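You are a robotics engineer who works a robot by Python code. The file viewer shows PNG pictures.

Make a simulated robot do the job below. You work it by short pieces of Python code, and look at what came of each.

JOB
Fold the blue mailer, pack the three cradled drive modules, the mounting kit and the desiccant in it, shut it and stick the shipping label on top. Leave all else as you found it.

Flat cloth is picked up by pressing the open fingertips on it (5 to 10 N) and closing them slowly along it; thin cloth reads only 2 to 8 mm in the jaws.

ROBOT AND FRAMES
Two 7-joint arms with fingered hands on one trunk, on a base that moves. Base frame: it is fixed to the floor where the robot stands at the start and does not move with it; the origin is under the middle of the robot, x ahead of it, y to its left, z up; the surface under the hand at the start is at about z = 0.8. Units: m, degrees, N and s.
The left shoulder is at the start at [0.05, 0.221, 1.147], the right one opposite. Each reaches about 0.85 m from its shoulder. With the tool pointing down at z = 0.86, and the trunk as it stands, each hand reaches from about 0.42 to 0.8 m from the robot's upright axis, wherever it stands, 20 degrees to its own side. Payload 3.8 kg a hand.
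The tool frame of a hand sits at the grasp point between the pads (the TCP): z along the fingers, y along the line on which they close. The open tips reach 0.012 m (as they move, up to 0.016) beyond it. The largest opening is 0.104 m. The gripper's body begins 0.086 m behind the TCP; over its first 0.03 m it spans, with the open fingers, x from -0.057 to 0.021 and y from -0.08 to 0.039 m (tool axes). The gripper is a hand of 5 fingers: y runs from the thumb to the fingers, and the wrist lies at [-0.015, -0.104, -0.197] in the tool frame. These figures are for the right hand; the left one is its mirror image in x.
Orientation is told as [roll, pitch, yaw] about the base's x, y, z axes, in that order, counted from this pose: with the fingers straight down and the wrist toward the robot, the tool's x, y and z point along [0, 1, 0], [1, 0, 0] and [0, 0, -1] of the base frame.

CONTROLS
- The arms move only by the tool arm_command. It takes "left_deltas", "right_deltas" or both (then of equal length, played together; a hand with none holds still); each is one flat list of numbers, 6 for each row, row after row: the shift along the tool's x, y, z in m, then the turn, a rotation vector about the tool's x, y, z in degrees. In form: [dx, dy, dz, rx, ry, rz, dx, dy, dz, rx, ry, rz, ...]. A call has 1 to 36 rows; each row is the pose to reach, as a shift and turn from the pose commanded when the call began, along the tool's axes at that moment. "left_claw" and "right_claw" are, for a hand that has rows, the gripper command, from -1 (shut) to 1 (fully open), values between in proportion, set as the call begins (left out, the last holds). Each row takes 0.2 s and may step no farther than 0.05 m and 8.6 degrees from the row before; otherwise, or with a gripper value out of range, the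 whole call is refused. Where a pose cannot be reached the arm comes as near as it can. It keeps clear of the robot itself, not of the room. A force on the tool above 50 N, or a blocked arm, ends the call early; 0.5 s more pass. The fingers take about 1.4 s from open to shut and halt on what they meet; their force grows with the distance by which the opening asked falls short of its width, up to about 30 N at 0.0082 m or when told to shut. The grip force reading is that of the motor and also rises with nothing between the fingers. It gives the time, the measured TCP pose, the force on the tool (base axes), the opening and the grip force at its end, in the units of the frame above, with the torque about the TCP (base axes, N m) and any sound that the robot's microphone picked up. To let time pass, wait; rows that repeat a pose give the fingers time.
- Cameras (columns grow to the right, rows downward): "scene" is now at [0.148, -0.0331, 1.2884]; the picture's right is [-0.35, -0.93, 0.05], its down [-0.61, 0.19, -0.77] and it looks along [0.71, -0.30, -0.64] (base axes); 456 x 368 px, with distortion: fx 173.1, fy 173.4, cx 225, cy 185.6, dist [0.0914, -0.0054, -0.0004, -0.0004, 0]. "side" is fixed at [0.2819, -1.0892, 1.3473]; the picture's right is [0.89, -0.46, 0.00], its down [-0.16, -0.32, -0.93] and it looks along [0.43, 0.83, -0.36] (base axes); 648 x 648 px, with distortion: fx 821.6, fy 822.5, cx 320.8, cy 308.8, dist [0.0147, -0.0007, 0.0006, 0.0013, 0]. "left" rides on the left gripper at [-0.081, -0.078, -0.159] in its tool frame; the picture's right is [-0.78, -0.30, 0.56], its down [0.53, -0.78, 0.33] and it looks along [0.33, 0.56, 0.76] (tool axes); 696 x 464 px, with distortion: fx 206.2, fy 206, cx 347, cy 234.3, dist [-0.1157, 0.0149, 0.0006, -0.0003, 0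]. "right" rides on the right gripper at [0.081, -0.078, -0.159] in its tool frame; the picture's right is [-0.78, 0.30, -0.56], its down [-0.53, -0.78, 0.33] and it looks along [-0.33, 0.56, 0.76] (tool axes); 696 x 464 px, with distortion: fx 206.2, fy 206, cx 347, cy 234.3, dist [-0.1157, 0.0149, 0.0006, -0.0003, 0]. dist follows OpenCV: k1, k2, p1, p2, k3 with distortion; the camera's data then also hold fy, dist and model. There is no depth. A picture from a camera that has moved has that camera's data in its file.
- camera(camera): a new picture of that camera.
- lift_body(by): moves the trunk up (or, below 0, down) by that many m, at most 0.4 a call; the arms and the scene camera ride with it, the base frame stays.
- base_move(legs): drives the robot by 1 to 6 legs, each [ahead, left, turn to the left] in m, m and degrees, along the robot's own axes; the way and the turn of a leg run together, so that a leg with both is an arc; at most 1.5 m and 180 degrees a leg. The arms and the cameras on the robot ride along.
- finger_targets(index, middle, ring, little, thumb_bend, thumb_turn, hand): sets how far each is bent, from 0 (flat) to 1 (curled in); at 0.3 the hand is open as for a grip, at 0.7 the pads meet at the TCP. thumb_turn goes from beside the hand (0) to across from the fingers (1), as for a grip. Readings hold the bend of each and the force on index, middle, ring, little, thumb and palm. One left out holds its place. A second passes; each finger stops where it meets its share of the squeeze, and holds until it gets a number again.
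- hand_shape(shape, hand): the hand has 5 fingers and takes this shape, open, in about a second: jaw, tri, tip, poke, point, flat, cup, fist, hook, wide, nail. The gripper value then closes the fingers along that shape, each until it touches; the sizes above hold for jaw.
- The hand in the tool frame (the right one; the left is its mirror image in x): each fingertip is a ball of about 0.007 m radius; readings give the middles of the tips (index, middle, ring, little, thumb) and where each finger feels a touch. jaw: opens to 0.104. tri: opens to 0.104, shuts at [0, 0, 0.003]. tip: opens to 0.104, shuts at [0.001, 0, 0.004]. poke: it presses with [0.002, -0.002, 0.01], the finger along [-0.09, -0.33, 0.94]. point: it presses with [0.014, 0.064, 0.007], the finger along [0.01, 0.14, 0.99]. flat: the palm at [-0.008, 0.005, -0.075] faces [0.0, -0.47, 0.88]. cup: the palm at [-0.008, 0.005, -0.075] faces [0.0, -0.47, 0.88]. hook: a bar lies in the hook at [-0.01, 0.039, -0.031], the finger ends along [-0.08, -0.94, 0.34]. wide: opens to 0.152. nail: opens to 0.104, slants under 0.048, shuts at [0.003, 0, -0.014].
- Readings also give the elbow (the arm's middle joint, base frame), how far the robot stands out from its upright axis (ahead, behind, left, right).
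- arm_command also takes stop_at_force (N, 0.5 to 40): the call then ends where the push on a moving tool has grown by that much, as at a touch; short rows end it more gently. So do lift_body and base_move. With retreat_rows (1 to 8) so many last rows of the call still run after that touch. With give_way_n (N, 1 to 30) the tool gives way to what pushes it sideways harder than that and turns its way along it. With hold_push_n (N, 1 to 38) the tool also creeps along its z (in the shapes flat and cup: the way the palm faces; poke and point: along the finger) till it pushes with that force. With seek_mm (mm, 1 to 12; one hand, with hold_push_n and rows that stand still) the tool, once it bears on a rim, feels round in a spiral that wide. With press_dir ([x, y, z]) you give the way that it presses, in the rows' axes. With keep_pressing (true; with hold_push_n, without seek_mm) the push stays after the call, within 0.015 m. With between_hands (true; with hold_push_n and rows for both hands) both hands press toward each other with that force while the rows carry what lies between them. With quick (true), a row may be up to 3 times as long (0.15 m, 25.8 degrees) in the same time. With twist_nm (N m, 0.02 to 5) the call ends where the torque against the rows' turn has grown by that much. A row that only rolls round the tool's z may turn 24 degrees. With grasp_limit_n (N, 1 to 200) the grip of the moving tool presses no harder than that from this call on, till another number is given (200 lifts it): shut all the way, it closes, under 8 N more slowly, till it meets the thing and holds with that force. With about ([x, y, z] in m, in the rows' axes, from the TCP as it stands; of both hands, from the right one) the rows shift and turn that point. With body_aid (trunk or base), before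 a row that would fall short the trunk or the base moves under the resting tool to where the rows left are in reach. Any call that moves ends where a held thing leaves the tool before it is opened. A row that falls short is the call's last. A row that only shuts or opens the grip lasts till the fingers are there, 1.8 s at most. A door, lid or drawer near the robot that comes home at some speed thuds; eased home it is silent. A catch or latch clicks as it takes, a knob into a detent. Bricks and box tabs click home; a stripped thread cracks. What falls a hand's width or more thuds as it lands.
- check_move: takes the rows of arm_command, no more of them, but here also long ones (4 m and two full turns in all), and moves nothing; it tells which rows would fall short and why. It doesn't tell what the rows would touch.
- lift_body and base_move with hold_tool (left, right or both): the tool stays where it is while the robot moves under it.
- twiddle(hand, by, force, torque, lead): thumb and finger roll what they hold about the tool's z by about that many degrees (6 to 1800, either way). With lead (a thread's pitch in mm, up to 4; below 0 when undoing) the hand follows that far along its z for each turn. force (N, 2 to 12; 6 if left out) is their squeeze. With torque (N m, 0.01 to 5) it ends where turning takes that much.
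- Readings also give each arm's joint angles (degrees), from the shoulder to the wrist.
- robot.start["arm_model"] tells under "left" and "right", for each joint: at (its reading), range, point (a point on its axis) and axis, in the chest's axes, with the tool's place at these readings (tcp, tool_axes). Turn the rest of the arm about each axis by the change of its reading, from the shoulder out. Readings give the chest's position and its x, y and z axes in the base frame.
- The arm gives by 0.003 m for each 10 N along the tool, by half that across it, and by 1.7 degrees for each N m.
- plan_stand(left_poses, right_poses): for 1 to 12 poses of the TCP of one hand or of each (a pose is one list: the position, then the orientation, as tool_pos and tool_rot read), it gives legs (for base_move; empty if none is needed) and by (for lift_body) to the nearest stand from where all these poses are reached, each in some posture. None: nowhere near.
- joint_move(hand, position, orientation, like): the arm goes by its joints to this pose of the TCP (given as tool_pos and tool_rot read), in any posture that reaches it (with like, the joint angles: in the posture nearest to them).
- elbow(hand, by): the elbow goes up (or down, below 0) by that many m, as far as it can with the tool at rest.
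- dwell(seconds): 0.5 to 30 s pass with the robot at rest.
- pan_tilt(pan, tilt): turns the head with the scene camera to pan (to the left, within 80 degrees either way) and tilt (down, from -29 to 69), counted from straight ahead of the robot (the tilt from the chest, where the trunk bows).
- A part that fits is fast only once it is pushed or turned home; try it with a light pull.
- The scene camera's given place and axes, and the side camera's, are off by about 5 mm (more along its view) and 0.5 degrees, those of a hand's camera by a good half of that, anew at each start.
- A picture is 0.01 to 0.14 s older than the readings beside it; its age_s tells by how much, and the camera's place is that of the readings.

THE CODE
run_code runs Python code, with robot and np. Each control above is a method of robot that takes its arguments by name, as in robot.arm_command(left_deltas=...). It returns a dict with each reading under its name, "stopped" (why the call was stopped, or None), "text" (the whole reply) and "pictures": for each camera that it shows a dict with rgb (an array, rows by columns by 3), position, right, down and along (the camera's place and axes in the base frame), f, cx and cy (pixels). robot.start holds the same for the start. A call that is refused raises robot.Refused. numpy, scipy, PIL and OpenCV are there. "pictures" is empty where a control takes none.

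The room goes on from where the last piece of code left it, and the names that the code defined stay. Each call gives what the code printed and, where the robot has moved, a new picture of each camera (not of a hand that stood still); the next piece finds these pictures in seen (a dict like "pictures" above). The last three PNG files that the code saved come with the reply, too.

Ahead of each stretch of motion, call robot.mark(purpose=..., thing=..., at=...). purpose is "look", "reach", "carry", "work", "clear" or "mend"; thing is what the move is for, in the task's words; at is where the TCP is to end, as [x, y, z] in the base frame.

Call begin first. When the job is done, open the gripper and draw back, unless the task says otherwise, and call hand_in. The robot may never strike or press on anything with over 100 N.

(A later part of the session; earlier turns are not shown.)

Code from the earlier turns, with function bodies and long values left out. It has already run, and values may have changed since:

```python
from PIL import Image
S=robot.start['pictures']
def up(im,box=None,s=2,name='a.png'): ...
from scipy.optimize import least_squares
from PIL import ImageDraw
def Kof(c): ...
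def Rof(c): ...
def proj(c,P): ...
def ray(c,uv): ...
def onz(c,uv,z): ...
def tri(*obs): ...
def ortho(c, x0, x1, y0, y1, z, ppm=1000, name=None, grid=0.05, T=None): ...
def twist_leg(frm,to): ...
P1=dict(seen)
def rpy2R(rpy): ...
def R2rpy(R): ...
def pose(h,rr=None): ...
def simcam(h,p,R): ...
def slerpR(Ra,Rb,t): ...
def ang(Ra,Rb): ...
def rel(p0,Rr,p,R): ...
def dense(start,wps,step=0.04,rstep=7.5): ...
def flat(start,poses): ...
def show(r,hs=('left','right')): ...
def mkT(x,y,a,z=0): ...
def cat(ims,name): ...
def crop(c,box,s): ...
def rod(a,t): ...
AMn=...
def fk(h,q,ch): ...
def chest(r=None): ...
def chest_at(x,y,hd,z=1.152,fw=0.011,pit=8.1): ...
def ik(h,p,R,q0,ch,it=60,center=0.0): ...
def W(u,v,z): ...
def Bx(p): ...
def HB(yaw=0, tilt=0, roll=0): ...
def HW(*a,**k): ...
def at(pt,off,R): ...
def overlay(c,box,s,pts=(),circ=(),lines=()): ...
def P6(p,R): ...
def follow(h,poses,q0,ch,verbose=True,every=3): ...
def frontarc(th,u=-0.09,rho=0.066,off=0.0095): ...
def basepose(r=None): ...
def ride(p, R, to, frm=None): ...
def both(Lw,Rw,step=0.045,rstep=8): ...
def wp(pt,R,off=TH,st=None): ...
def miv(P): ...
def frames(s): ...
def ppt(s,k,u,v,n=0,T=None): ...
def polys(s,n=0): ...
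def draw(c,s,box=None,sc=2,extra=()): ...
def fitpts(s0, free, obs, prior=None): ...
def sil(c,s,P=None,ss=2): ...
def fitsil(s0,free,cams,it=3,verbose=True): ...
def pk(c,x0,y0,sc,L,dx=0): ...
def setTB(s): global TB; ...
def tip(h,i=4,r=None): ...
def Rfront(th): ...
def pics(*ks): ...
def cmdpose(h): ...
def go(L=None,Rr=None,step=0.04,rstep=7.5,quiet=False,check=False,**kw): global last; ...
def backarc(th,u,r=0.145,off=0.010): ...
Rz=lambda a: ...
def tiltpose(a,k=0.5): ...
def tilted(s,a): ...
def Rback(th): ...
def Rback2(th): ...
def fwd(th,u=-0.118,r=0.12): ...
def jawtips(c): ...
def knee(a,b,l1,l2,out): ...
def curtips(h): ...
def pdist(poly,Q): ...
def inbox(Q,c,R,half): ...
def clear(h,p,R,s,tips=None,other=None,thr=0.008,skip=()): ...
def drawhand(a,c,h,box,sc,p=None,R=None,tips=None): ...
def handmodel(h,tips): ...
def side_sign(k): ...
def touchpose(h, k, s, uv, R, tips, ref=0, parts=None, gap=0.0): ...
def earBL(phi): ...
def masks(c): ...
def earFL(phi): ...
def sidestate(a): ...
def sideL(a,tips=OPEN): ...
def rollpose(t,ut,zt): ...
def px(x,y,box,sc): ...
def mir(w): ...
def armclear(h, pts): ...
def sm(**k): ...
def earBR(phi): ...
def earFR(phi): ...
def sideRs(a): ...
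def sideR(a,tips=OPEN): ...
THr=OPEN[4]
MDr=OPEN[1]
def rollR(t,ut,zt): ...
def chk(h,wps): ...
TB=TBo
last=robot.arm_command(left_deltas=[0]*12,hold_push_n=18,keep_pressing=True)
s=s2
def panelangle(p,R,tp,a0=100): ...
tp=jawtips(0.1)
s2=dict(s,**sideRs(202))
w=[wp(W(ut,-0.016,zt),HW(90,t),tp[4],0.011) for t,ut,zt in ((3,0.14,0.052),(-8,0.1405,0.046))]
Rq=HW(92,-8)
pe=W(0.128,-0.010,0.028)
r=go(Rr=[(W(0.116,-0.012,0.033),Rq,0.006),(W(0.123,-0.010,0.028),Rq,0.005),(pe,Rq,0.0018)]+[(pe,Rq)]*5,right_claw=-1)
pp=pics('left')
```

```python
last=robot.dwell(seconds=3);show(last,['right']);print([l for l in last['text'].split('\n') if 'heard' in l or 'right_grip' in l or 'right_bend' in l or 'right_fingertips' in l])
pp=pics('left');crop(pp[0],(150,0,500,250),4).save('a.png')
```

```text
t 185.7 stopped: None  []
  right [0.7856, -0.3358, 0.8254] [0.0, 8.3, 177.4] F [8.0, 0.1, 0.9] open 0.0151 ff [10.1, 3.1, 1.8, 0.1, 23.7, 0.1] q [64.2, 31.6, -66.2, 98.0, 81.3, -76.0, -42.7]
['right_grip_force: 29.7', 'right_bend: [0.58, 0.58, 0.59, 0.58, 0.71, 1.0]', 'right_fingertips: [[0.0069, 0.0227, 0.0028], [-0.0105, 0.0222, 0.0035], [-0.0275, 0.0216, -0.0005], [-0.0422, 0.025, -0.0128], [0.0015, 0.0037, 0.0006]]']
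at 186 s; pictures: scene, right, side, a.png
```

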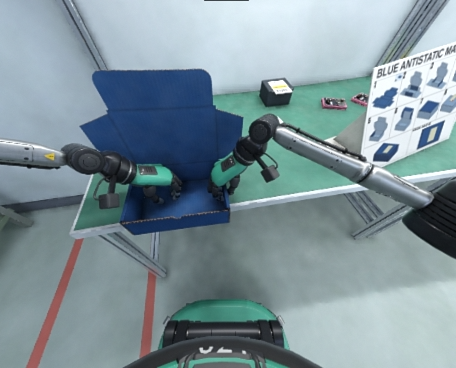

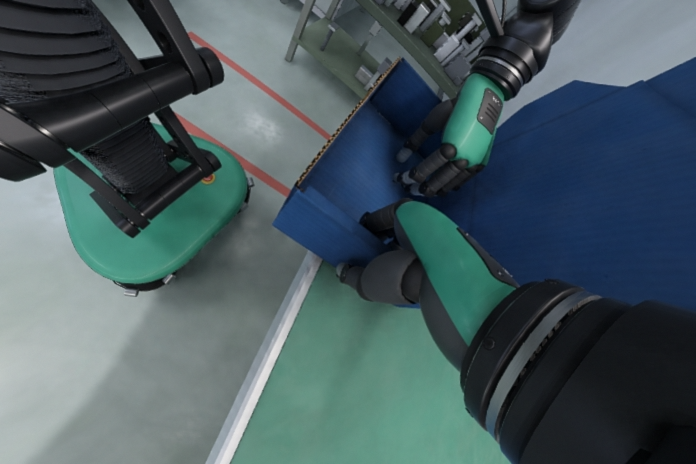

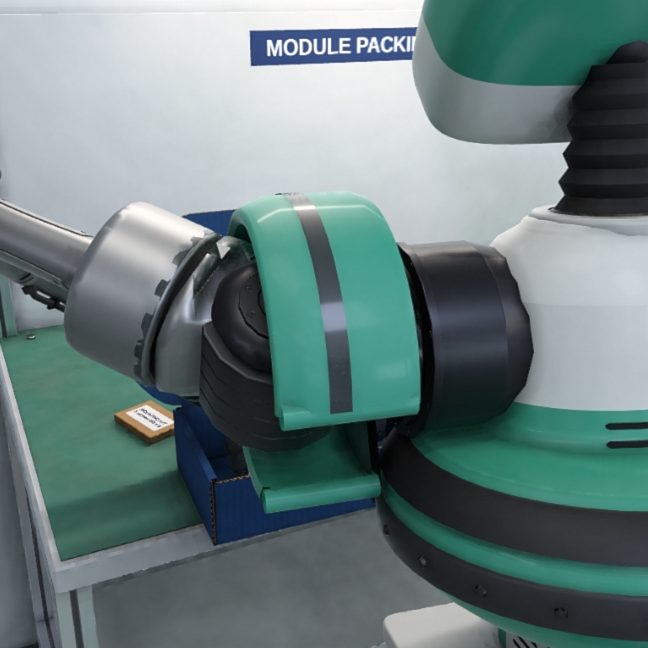

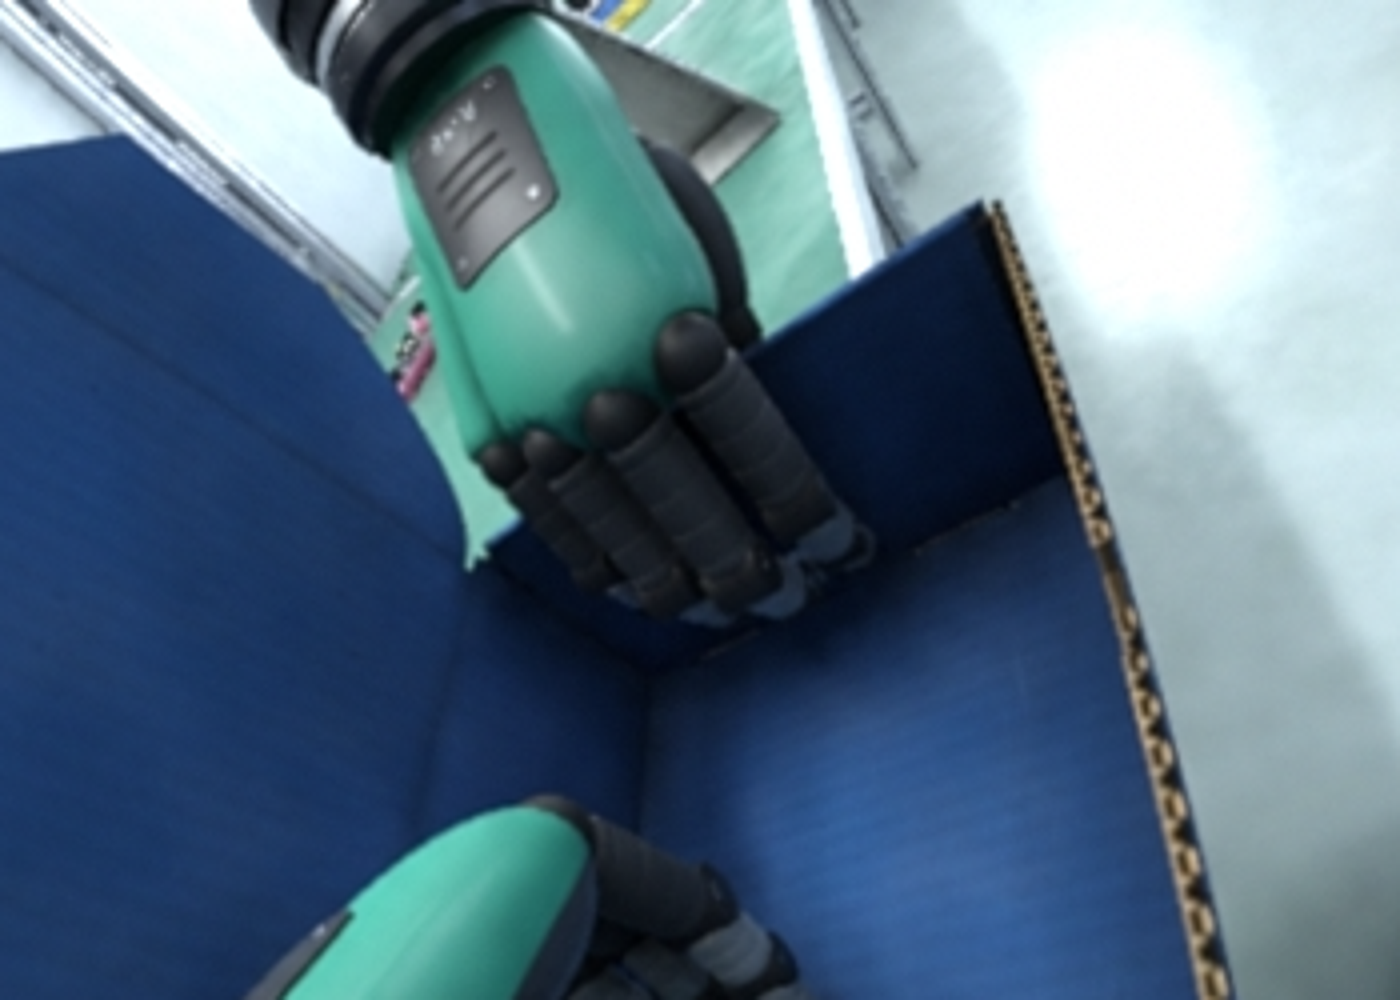

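```python
print(last['text'][-200:])
p,R=cmdpose('right');d=TB[:3,0]*0.007
robot.mark(purpose='work',thing='blue mailer: right inner panel tabs',at=[float(x) for x in p+d])
r=go(Rr=[(p+d,R,0.002),(p+d,R),(p+d,R)])
print([l for l in r['text'].split('\n') if 'heard' in l or 'right_grip' in l or 'right_fingertips' in l]);show(r,['left'])
pp=pics('left');crop(pp[0],(250,70,450,200),7).save('a.png')
```

```text
stands out: [0.522, 0.375, 0.527, 0.427]
chest position: [0.6777, -0.7543, 1.1481]
chest axes: [[0.2149, 0.9661, -0.143], [-0.9761, 0.2173, 0.001], [0.032, 0.1394, 0.9897]]
head pan, tilt: [0.0, 44.9]
t 187.1 stopped: None  []
  right [0.7878, -0.3378, 0.8263] [-0.2, 8.0, 177.6] F [-0.1, 1.4, 1.2] open 0.0145 ff [12.9, 5.5, 3.3, 0.1, 21.6, 0.0] q [64.0, 32.2, -65.9, 98.3, 81.7, -75.9, -43.3]
['right_grip_force: 30.1', 'right_fingertips: [[0.0061, 0.0239, 0.0044], [-0.0102, 0.0241, 0.0034], [-0.0272, 0.0233, -0.0004], [-0.0431, 0.0253, -0.0124], [-0.0001, 0.0052, 0.0009]]']
t 187.1 stopped: None  []
  left [0.6055, -0.3023, 0.8159] [0.0, -0.1, 15.4] F [-4.0, -1.0, 18.1] open 0.0263 ff [7.1, 0.0, 0.0, 0.0, 11.2, 0.0] q [-49.1, 126.4, 26.9, 117.0, -63.3, 15.0, 148.3]
at 187 s; pictures: scene, side, a.png
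```

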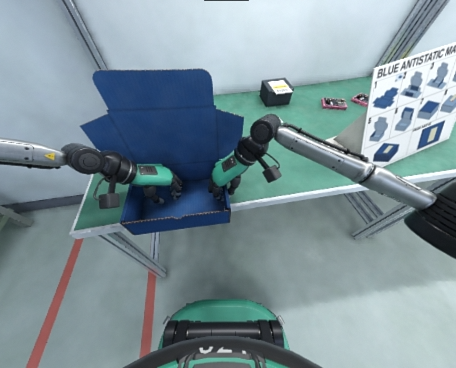

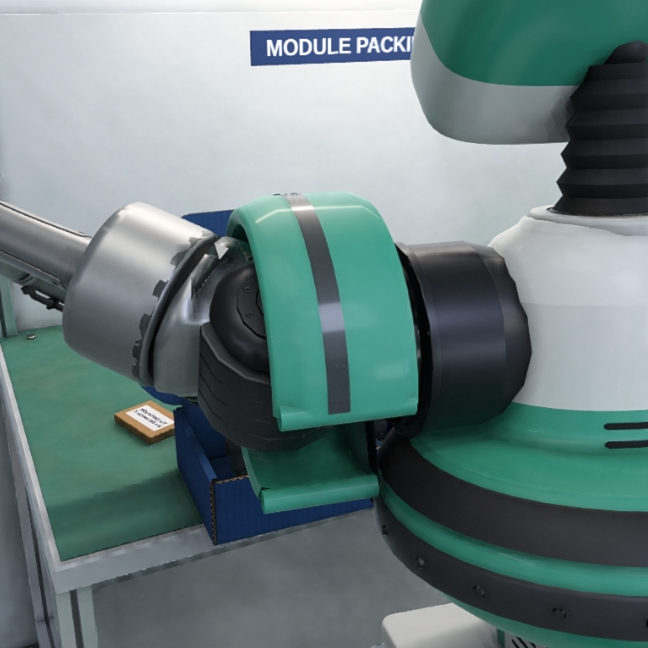

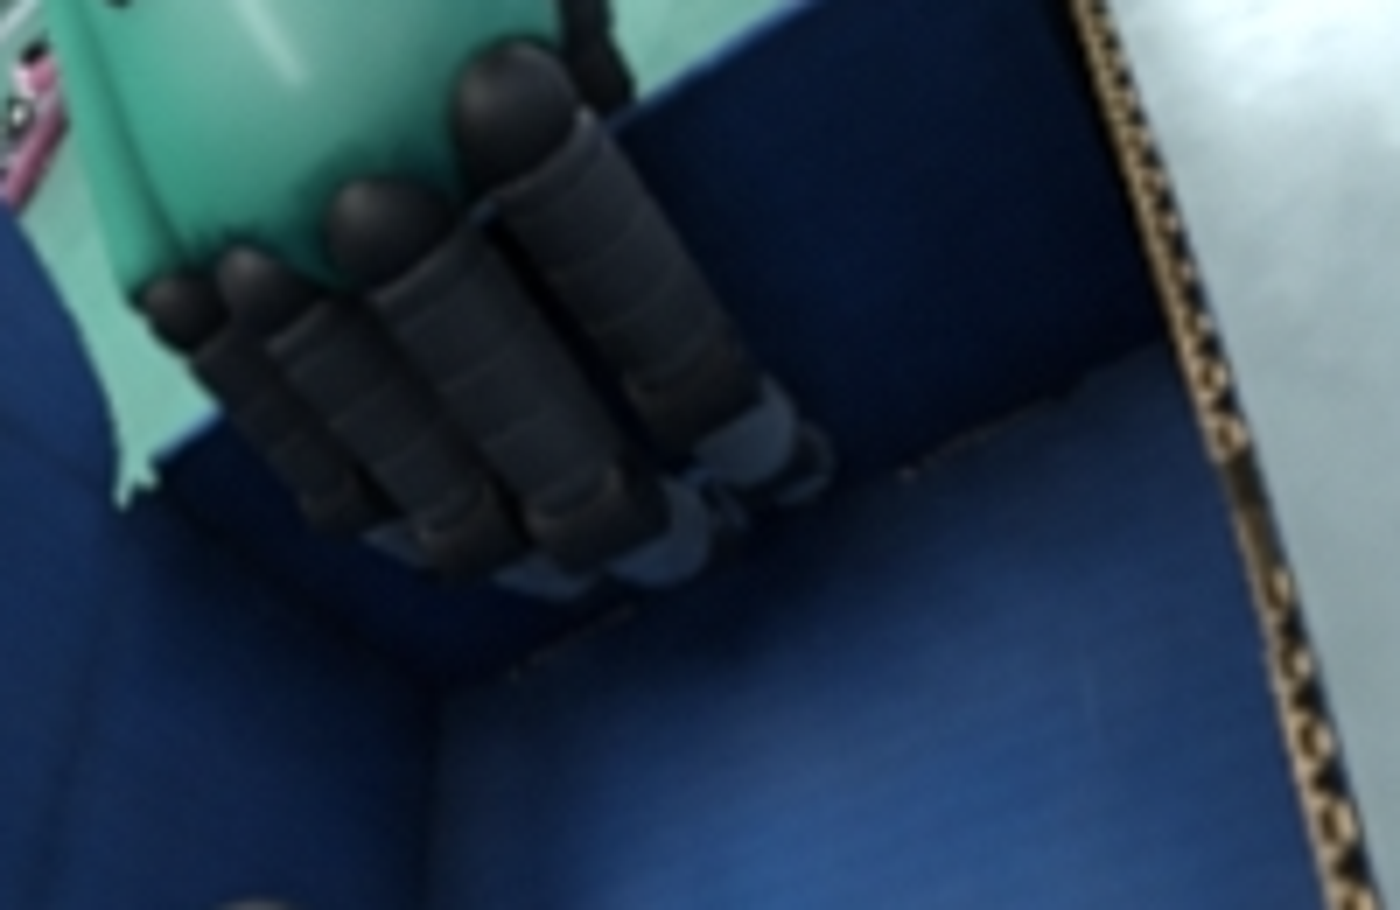

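```python
s.update(sR=90,pR=90,iR=90,eFR=90,eBR=90)
pp=pics('scene','left','right')
s=fitsil(dict(s,x=0.648),['x','y','yaw','B','lid','F'],pp);setTB(s)
cl=pp[1]
def bright(c,g=0.55):
    c=dict(c);c['rgb']=(255*(c['rgb']/255.)**g).astype(np.uint8);return c
a=ortho(bright(cl),0.08,0.14,-0.09,0.09,0.003,5000,None,0.01,TB);b=ortho(bright(cl),-0.14,-0.08,-0.09,0.09,0.003,5000,None,0.01,TB)
cat([b,a],'a.png');draw(cl,s).save('b.png')
print(Bx(tip('right',0)),Bx(tip('right',4)))
```

```text
{'x': 0.648, 'y': -0.3178, 'yaw': -4.5, 'B': 87.9, 'lid': -1.8, 'F': 87.5} 31.6
[ 0.1181 -0.0159  0.0186] [ 0.1359 -0.0091  0.0247]
at 187 s; pictures: a.png, b.png
```

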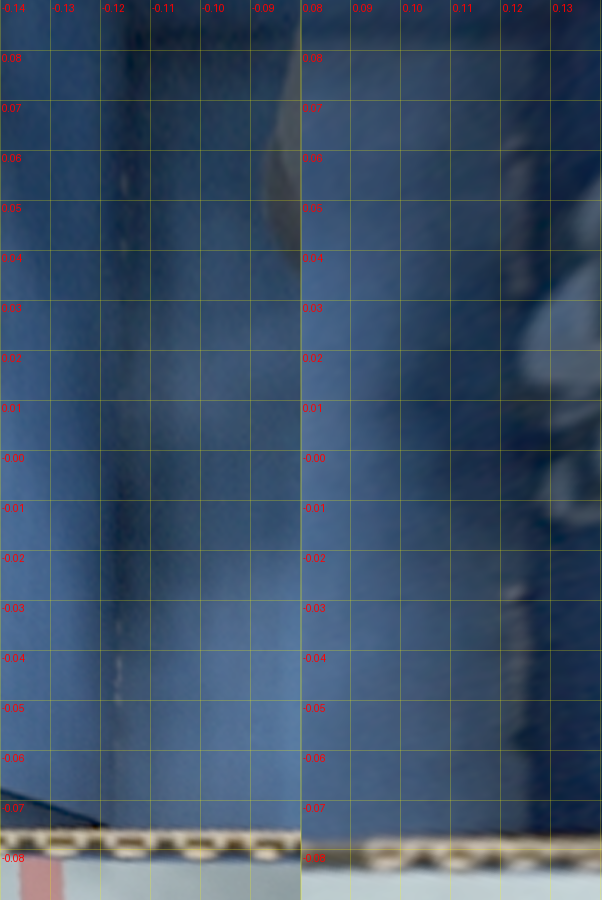

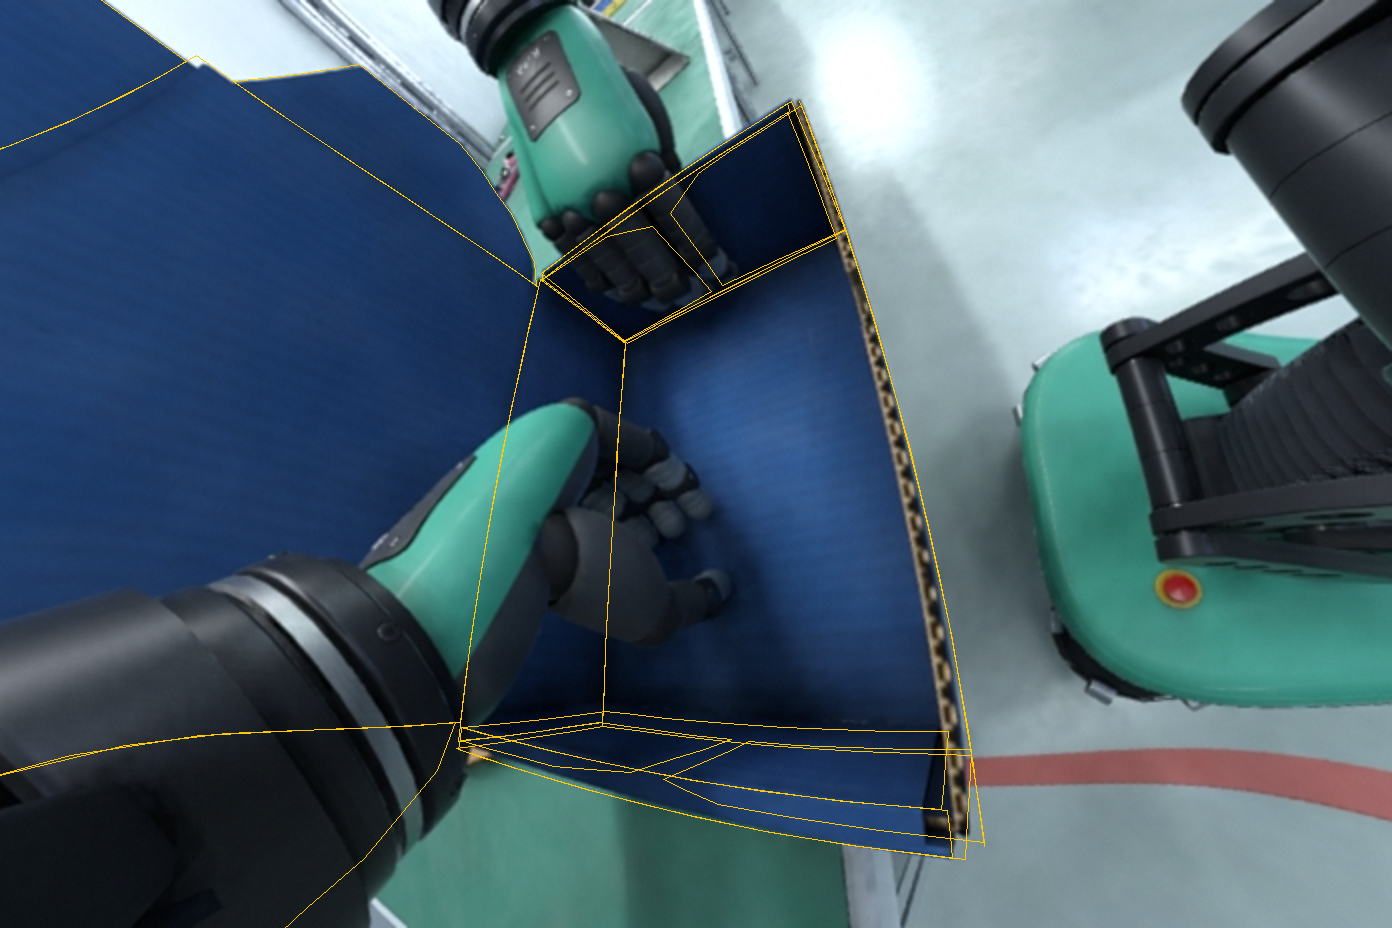

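```python
print(type(S), list(S.keys()) if isinstance(S,dict) else len(S), type(P1), list(P1.keys()) if isinstance(P1,dict) else len(P1))
sd=S['side'];Image.fromarray(sd['rgb']).resize((1296,1296),Image.BICUBIC).save('a.png')
cs=pp[0];crop(cs,(240,60,400,160),8).save('b.png')
sd2,=pics('side');crop(sd2,(60,300,260,480),6).save('c.png')
```

```text
<class 'dict'> ['scene', 'right', 'left', 'side'] <class 'dict'> ['scene', 'right', 'left', 'side']
at 187 s; pictures: a.png, b.png, c.png
```

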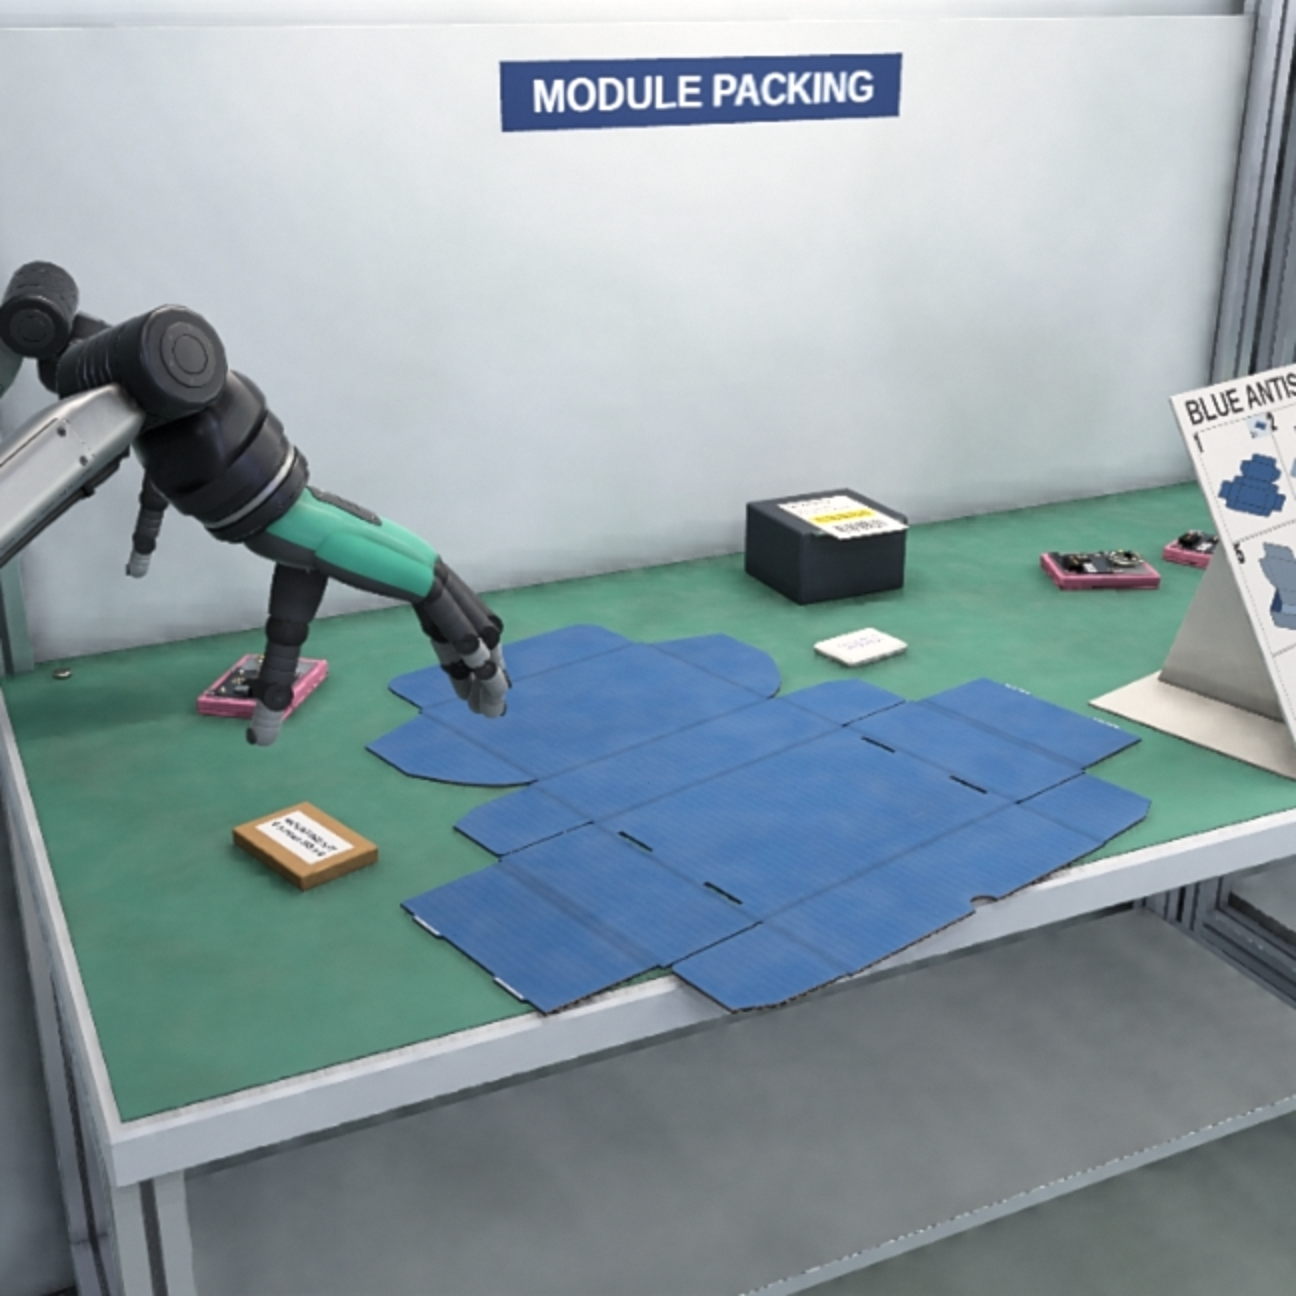

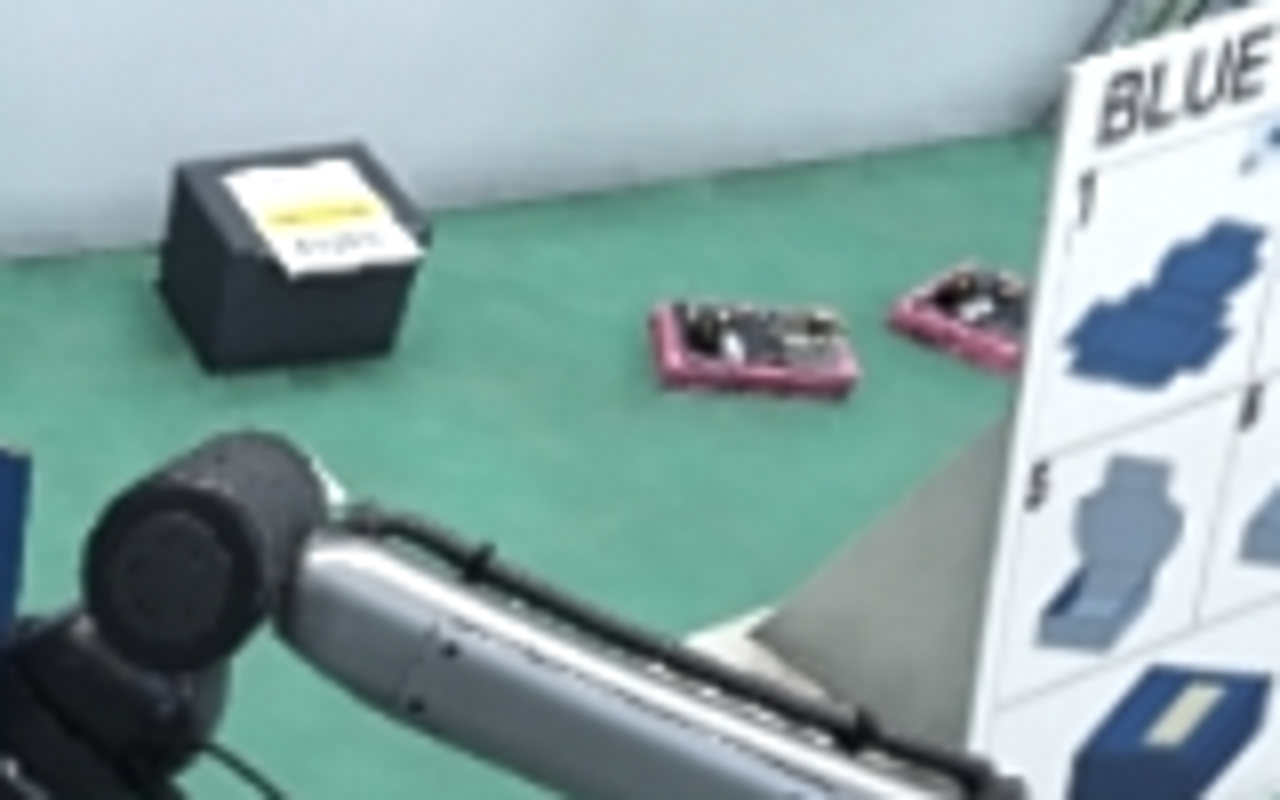

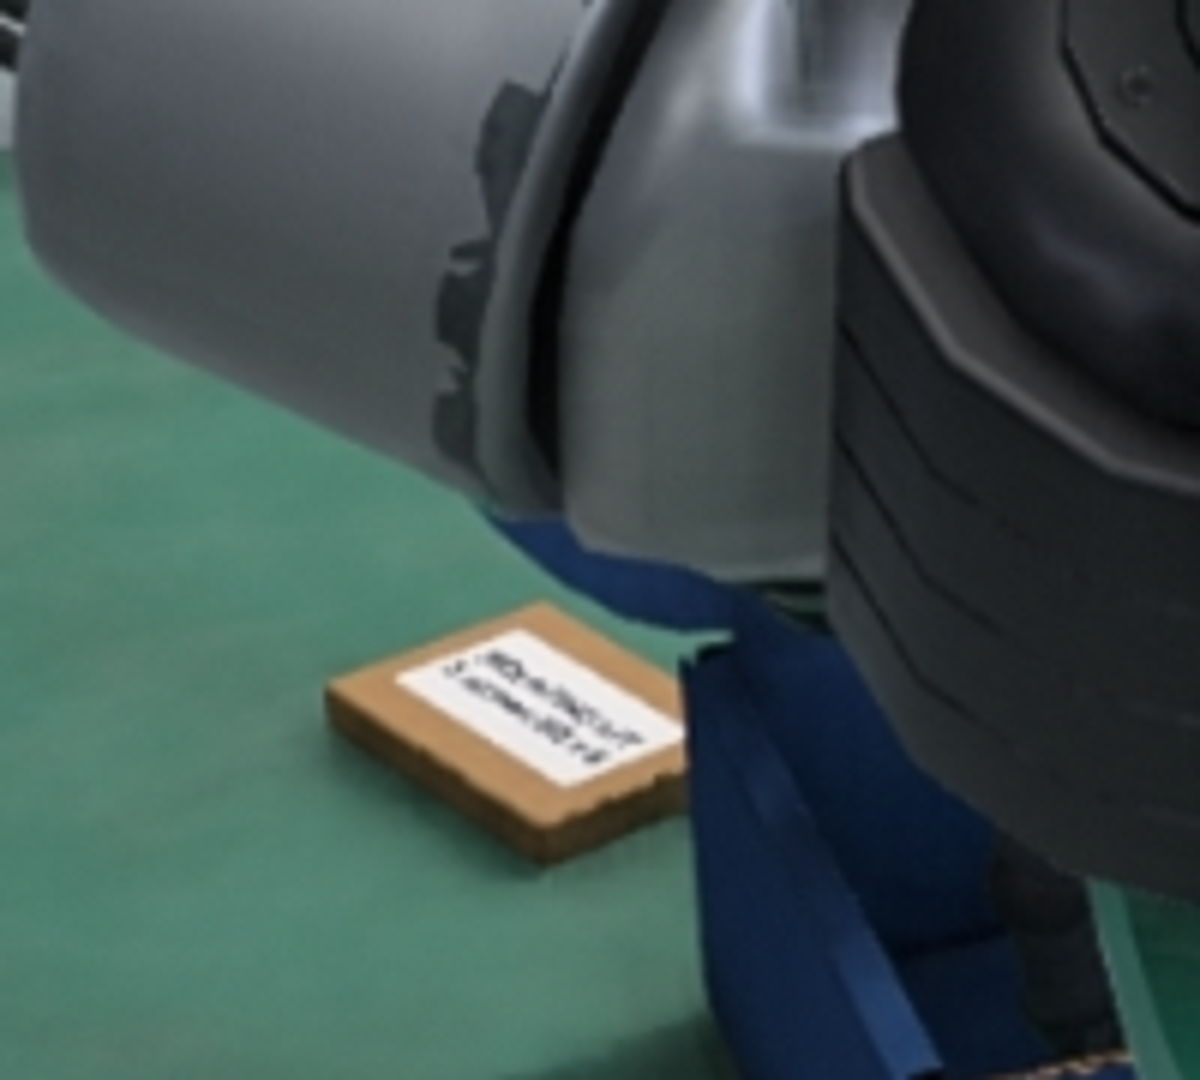

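```python
sd=S['side'];sd1=P1['side']
cat([crop(sd1,(90,315,175,370),8),crop(sd,(510,255,620,310),7)],'a.png')
cat([crop(sd,(108,392,198,452),8),crop(sd,(400,305,460,345),11)],'b.png')
crop(sd,(362,236,464,310),12).save('c.png')
```

```text
at 187 s; pictures: a.png, b.png, c.png
```

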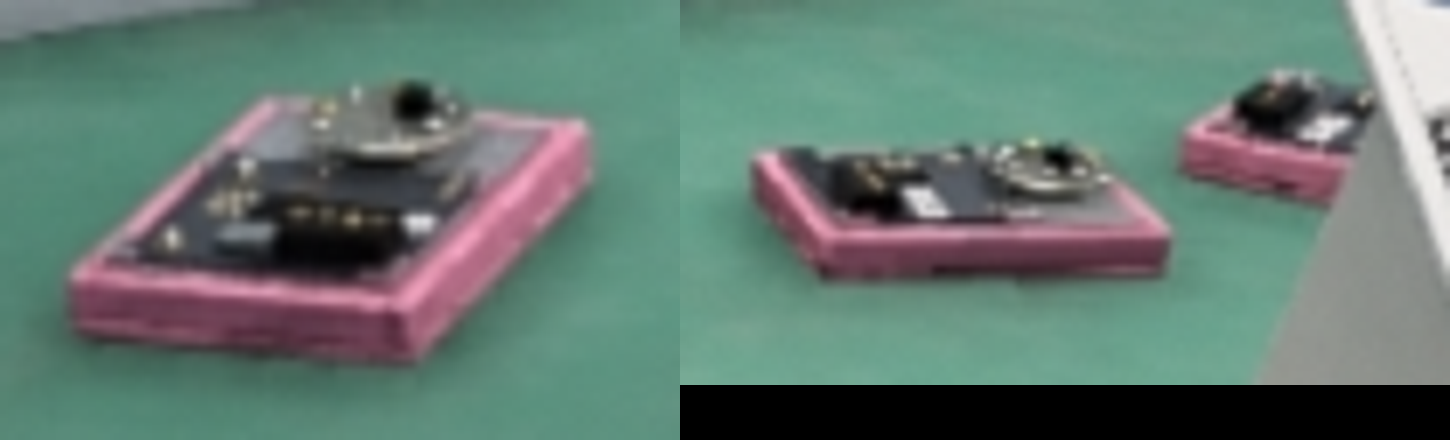

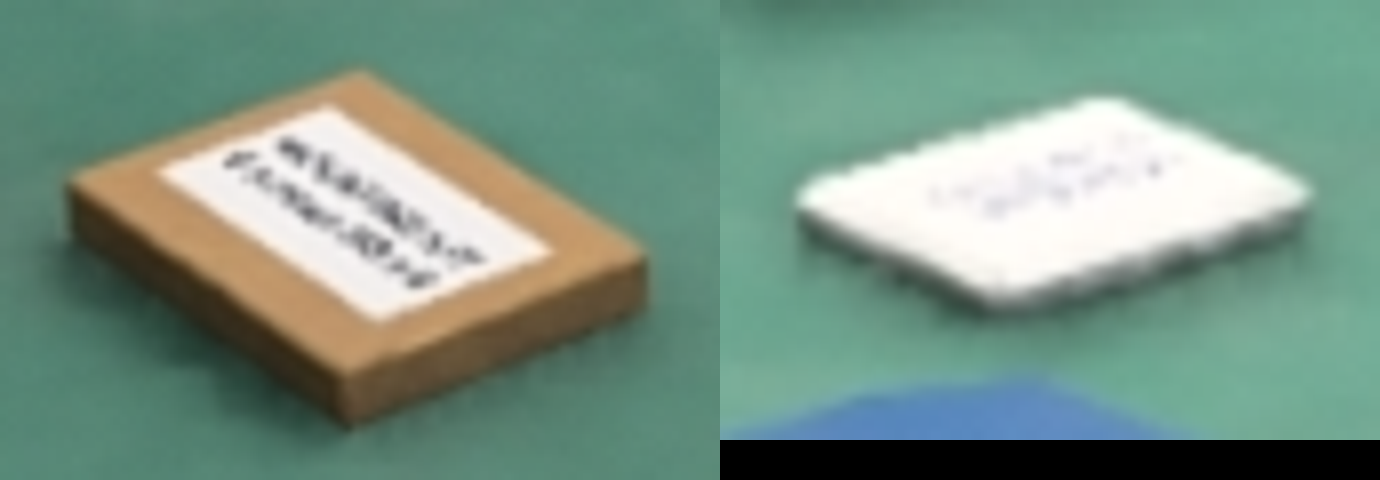

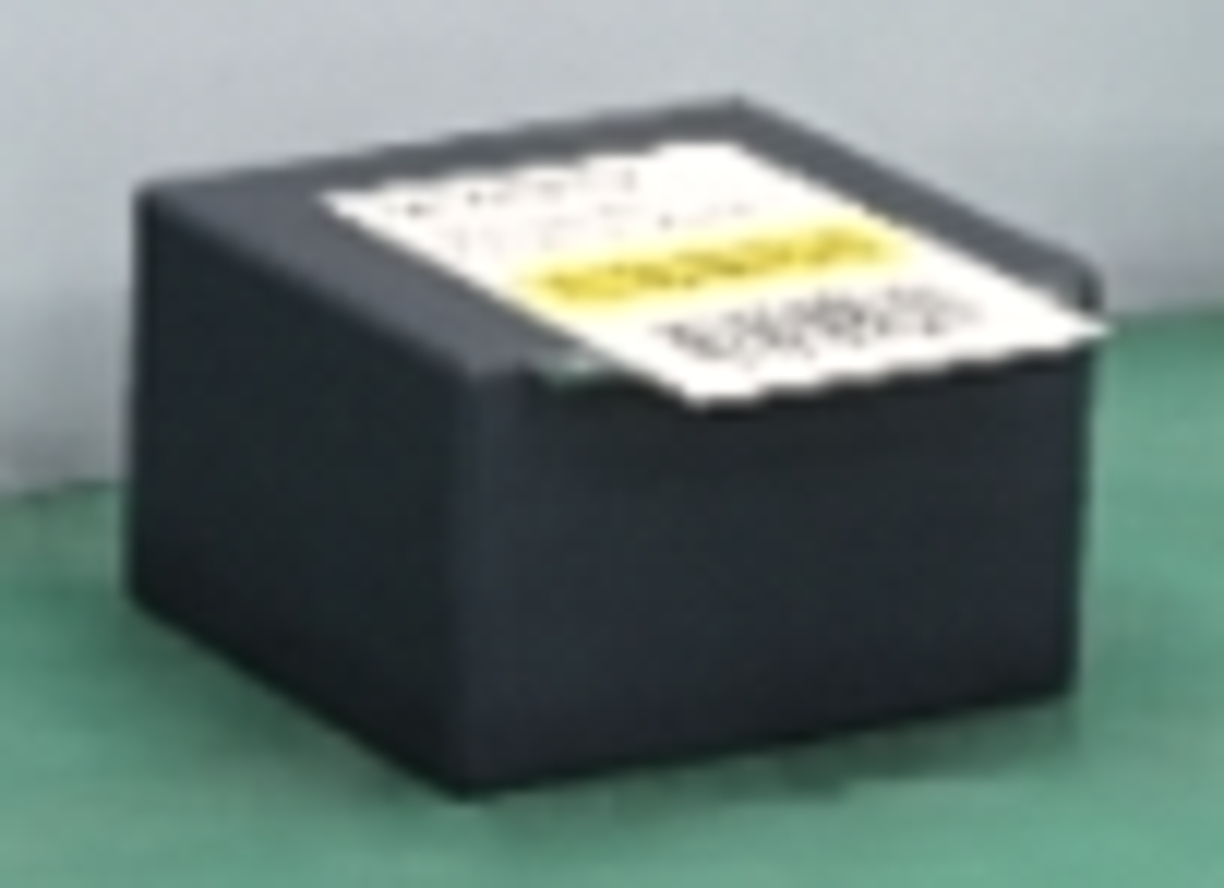

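```python
def cub(b,sx,sy,top):
    c,sn=np.cos(np.radians(b['yaw'])),np.sin(np.radians(b['yaw']))
    u,v=sx*b['L']/2,sy*b['W']/2
    return np.array([b['x']+c*u-sn*v,b['y']+sn*u+c*v,b.get('z0',0.8)+top*b['H']])
def fitcub(b0,free,obs):
    sc_=np.array([1. if k=='yaw' else 0.001 for k in free])
    def mk(x): b=dict(b0);b.update({k:b0[k]+a*c for k,a,c in zip(free,x,sc_)});return b
    def f(x):
        b=mk(x);return np.r_[np.concatenate([proj(c,cub(b,*k))[0]-np.array(p_) for c,k,p_ in obs]),x*0.002]
    o=least_squares(f,np.zeros(len(free)));b=mk(o.x)
    print({k:round(float(v),4) for k,v in b.items()},'res',np.round(o.fun[:2*len(obs)].reshape(-1,2),1).tolist());return b
def drawcub(c,bs,box=None,sc=2,extra=()):
    box=box or (0,0,c['rgb'].shape[1],c['rgb'].shape[0]);a=crop(c,box,sc);d=ImageDraw.Draw(a)
    for b in bs:
        cs_=[(-1,-1),(1,-1),(1,1),(-1,1)]
        segs=[(cub(b,*cs_[i],t),cub(b,*cs_[(i+1)%4],t)) for i in range(4) for t in (0,1)]+[(cub(b,*k,0),cub(b,*k,1)) for k in cs_]
        for p,q in segs:
            uv=(proj(c,p+(q-p)*np.linspace(0,1,6)[:,None])+0.5-box[:2])*sc
            if np.isfinite(uv).all(): d.line([tuple(x) for x in uv],fill=(255,255,0))
    for P in extra:
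        x,y=((proj(c,P)+0.5-box[:2])*sc)[0]
        if np.isfinite(x): d.ellipse([x-3,y-3,x+3,y+3],fill=(255,0,0))
    return a
ALL=['x','y','yaw','L','W','H']
A=(90,315);k=8
m1=fitcub(dict(x=0.585,y=0.18,yaw=52,L=0.1,W=0.075,H=0.016),ALL,[(sd1,kk,px(*q,A,k)) for kk,q in [((-1,1,1),(68,270)),((-1,1,0),(72,332)),((-1,-1,1),(408,298)),((-1,-1,0),(415,364)),((1,-1,1),(592,120)),((1,-1,0),(595,178)),((1,1,1),(265,96))]])
A=(510,255);k=7
m2=fitcub(dict(x=1.4,y=0.08,yaw=-40,L=0.1,W=0.075,H=0.016),ALL,[(sd,kk,px(q[0]-680,q[1],A,k)) for kk,q in [((-1,1,1),(752,155)),((-1,1,0),(755,198)),((-1,-1,1),(822,235)),((-1,-1,0),(822,280)),((1,-1,1),(1173,230)),((1,-1,0),(1170,275))]])
A=(108,392);k=8
kit=fitcub(dict(x=0.53,y=-0.1,yaw=105,L=0.09,W=0.057,H=0.016),ALL,[(sd,kk,px(*q,A,k)) for kk,q in [((1,1,1),(66,182)),((1,1,0),(70,234)),((-1,1,1),(345,376)),((-1,1,0),(350,430)),((-1,-1,1),(650,250)),((-1,-1,0),(649,302)),((1,-1,1),(358,66))]])
A=(400,305);k=11
des=fitcub(dict(x=1.075,y=0.027,yaw=10,L=0.07,W=0.05,H=0.008),ALL,[(sd,kk,px(q[0]-720,q[1],A,k)) for kk,q in [((-1,1,1),(788,192)),((-1,1,0),(792,228)),((-1,-1,1),(992,298)),((-1,-1,0),(994,330)),((1,-1,1),(1322,190)),((1,-1,0),(1320,225)),((1,1,1),(1105,90))]])
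A=(362,236);k=12
dsp=fitcub(dict(x=1.14,y=0.2,yaw=0,L=0.11,W=0.11,H=0.08),ALL,[(sd,kk,px(*q,A,k)) for kk,q in [((-1,1,1),(135,188)),((-1,1,0),(126,598)),((-1,-1,1),(478,372)),((-1,-1,0),(458,800)),((1,-1,1),(1100,270)),((1,-1,0),(1080,686)),((1,1,1),(735,95))]])
lab=fitcub(dict(x=1.14,y=0.18,yaw=0,L=0.07,W=0.11,H=dsp['H']+0.001),['x','y','yaw','L','W'],[(sd,kk,px(*q,A,k)) for kk,q in [((-1,1,1),(315,197)),((-1,-1,1),(700,410)),((1,-1,1),(1115,328)),((1,1,1),(720,138))]])
drawcub(cs,[m2,des,dsp,lab],(240,60,400,160),8).save('a.png')
```

```text
{'x': 0.5773, 'y': 0.1704, 'yaw': 51.1767, 'L': 0.0958, 'W': 0.0738, 'H': 0.0137} res [[-0.2, 0.0], [0.1, 0.0], [0.2, 0.2], [0.0, -0.2], [-0.2, 0.0], [-0.0, 0.2], [0.2, -0.3]]
{'x': 1.3922, 'y': 0.0755, 'yaw': -24.6129, 'L': 0.0982, 'W': 0.0696, 'H': 0.0131} res [[0.5, -0.0], [-0.5, -0.0], [0.3, 0.1], [-0.3, -0.0], [0.2, 0.0], [-0.2, -0.1]]
{'x': 0.5301, 'y': -0.1064, 'yaw': 105.8726, 'L': 0.089, 'W': 0.0589, 'H': 0.0103} res [[-0.3, -0.2], [-0.2, -0.0], [0.1, -0.5], [0.0, -0.3], [-0.2, 0.1], [0.4, 0.3], [0.2, 0.7]]
{'x': 1.0702, 'y': 0.0207, 'yaw': 8.8362, 'L': 0.0706, 'W': 0.0494, 'H': 0.0064} res [[-0.2, 0.1], [-0.7, 0.2], [0.4, -0.9], [0.1, -0.3], [-0.0, -0.0], [-0.0, 0.1], [0.3, 0.8]]
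{'x': 1.1459, 'y': 0.1967, 'yaw': -0.9754, 'L': 0.1174, 'W': 0.1077, 'H': 0.0714} res [[-0.1, 0.0], [-0.1, -0.1], [-0.1, -0.2], [0.2, -0.1], [0.2, -0.1], [-0.2, 0.1], [0.1, 0.3]]
{'x': 1.1468, 'y': 0.1702, 'yaw': -1.6058, 'L': 0.0774, 'W': 0.1175, 'H': 0.0724} res [[0.0, 0.2], [-0.1, -0.8], [0.3, 0.5], [-0.2, 0.2]]
at 187 s; pictures: a.png
```

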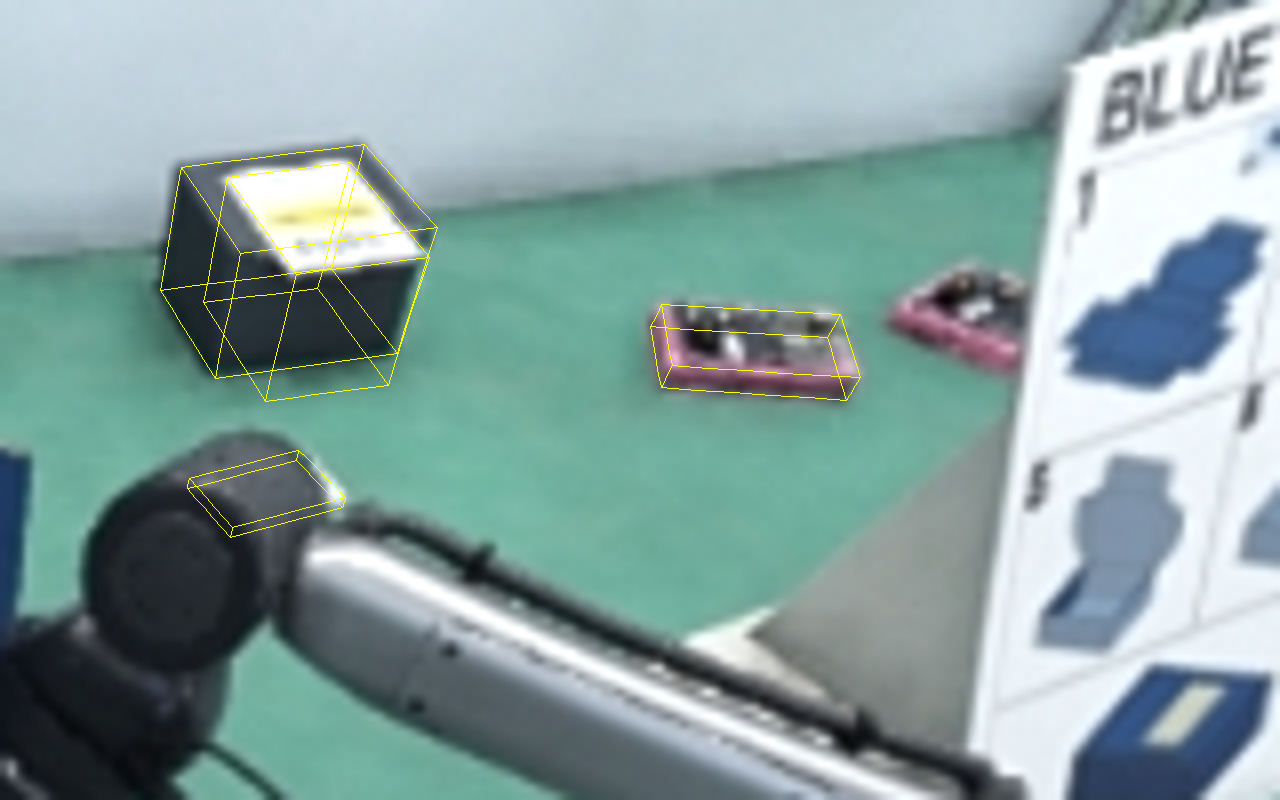

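```python
for h in ('left','right'):
    m=AMn[h];print(h,'at',m['at']);print(np.round(m['pt'],3));print(np.round(m['ax'],2));print(m['rg'].tolist(),m['tcp'])
m=AMn['left'];print([np.linalg.norm(m['pt'][i+1]-m['pt'][i]).round(3) for i in range(6)])
print(robot.start['text'])
cl,cr,sd2=pics('left','right','side')
crop(cl,(450,0,696,400),3).save('a.png');crop(cr,(0,0,300,330),3.5).save('b.png')
cat([crop(S['left'],(0,0,696,464),1),crop(S['right'],(0,0,696,464),1)],'c.png')
```

```text
left at [  38.53   11.79  -17.4   113.29    9.43 -103.21   21.05]
[[ 0.04   0.152  0.   ]
 [ 0.04   0.221  0.   ]
 [ 0.093  0.239 -0.067]
 [ 0.241  0.272 -0.207]
 [ 0.317  0.238 -0.137]
 [ 0.424  0.16   0.042]
 [ 0.463  0.16   0.004]]
[[ 0.   -1.    0.  ]
 [ 0.78  0.    0.62]
 [-0.61 -0.2   0.77]
 [-0.11 -0.93 -0.34]
 [-0.48  0.35 -0.81]
 [-0.25 -0.93 -0.25]
 [-0.71  0.    0.71]]
[[-66.0, 170.0], [-23.0, 147.0], [-147.0, 147.0], [2.0, 144.0], [-164.0, 164.0], [-115.0, 115.0], [-172.0, 172.0]] [ 0.5552  0.1446 -0.1381]
right at [  53.86   67.14  -33.16  115.47 -120.9    80.25 -143.36]
[[ 0.04  -0.152  0.   ]
 [ 0.04  -0.221  0.   ]
 [ 0.067 -0.302 -0.02 ]
 [ 0.158 -0.484 -0.055]
 [ 0.249 -0.444 -0.01 ]
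 [ 0.4   -0.313  0.088]
 [ 0.439 -0.313  0.049]]
[[ 0.   -1.    0.  ]
 [-0.59  0.   -0.81]
 [ 0.31 -0.92 -0.23]
 [-0.3  -0.33  0.9 ]
 [ 0.68  0.59  0.44]
 [-0.42  0.8  -0.42]
 [ 0.71 -0.   -0.71]]
[[-66.0, 170.0], [-23.0, 147.0], [-147.0, 147.0], [2.0, 144.0], [-164.0, 164.0], [-115.0, 115.0], [-172.0, 172.0]] [ 0.5314 -0.2978 -0.0927]
[np.float64(0.069), np.float64(0.088), np.float64(0.207), np.float64(0.109), np.float64(0.223), np.float64(0.055)]
clock: 0.0
left_tool_pos: [0.5418, 0.1447, 0.9362]
left_tool_rot: [0.0, 0.0, 0.0]
left_contact_force: [-0.2, -0.3, 0.2]
left_ft_torque: [0.02, -0.02, -0.02]
left_opening: 0.1037
left_grip_force: 0.0
left_shape: jaw
left_bend: [0.3, 0.3, 0.3, 0.3, 0.3, 0.97]
left_finger forces: [0.1, 0.0, 0.1, 0.1, 0.0, 0.0]
left_fingertips: [[-0.0056, 0.0582, 0.0028], [0.0107, 0.0587, 0.004], [0.0278, 0.0598, 0.0004], [0.0427, 0.057, -0.019], [-0.0001, -0.059, 0.0024]]
left_joint angles: [38.5, 11.8, -17.4, 113.3, 9.4, -103.2, 21.0]
left_elbow: [0.2205, 0.2702, 0.9117]
right_tool_pos: [0.525, -0.2982, 0.9845]
right_tool_rot: [0.1, 0.0, 0.0]
right_contact_force: [0.3, 0.6, 0.2]
right_ft_torque: [0.02, 0.03, -0.02]
right_opening: 0.1036
right_grip_force: 0.0
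right_shape: jaw
right_bend: [0.3, 0.3, 0.3, 0.3, 0.3, 0.97]
right_finger forces: [0.0, 0.0, 0.0, 0.1, 0.0, 0.0]
right_fingertips: [[0.0056, 0.058, 0.0026], [-0.0103, 0.0589, 0.0037], [-0.0283, 0.0589, 0.0005], [-0.0434, 0.0565, -0.0186], [0.0002, -0.0585, 0.0025]]
right_joint angles: [53.9, 67.1, -33.2, 115.5, -120.9, 80.3, -143.4]
right_elbow: [0.161, -0.4828, 1.0747]
trunk travel left (down, up): [-0.225, 0.231]
robot x, y, heading: [-0.0004, -0.0026, -0.1]
stands out: [0.618, 0.316, 0.333, 0.561]
chest position: [0.0107, -0.0006, 1.152]
chest axes: [[0.99, 0.0, -0.1411], [0.0, 1.0, 0.0001], [0.1411, -0.0001, 0.99]]
head pan, tilt: [-21.0, 32.3]
at 187 s; pictures: a.png, b.png, c.png
```

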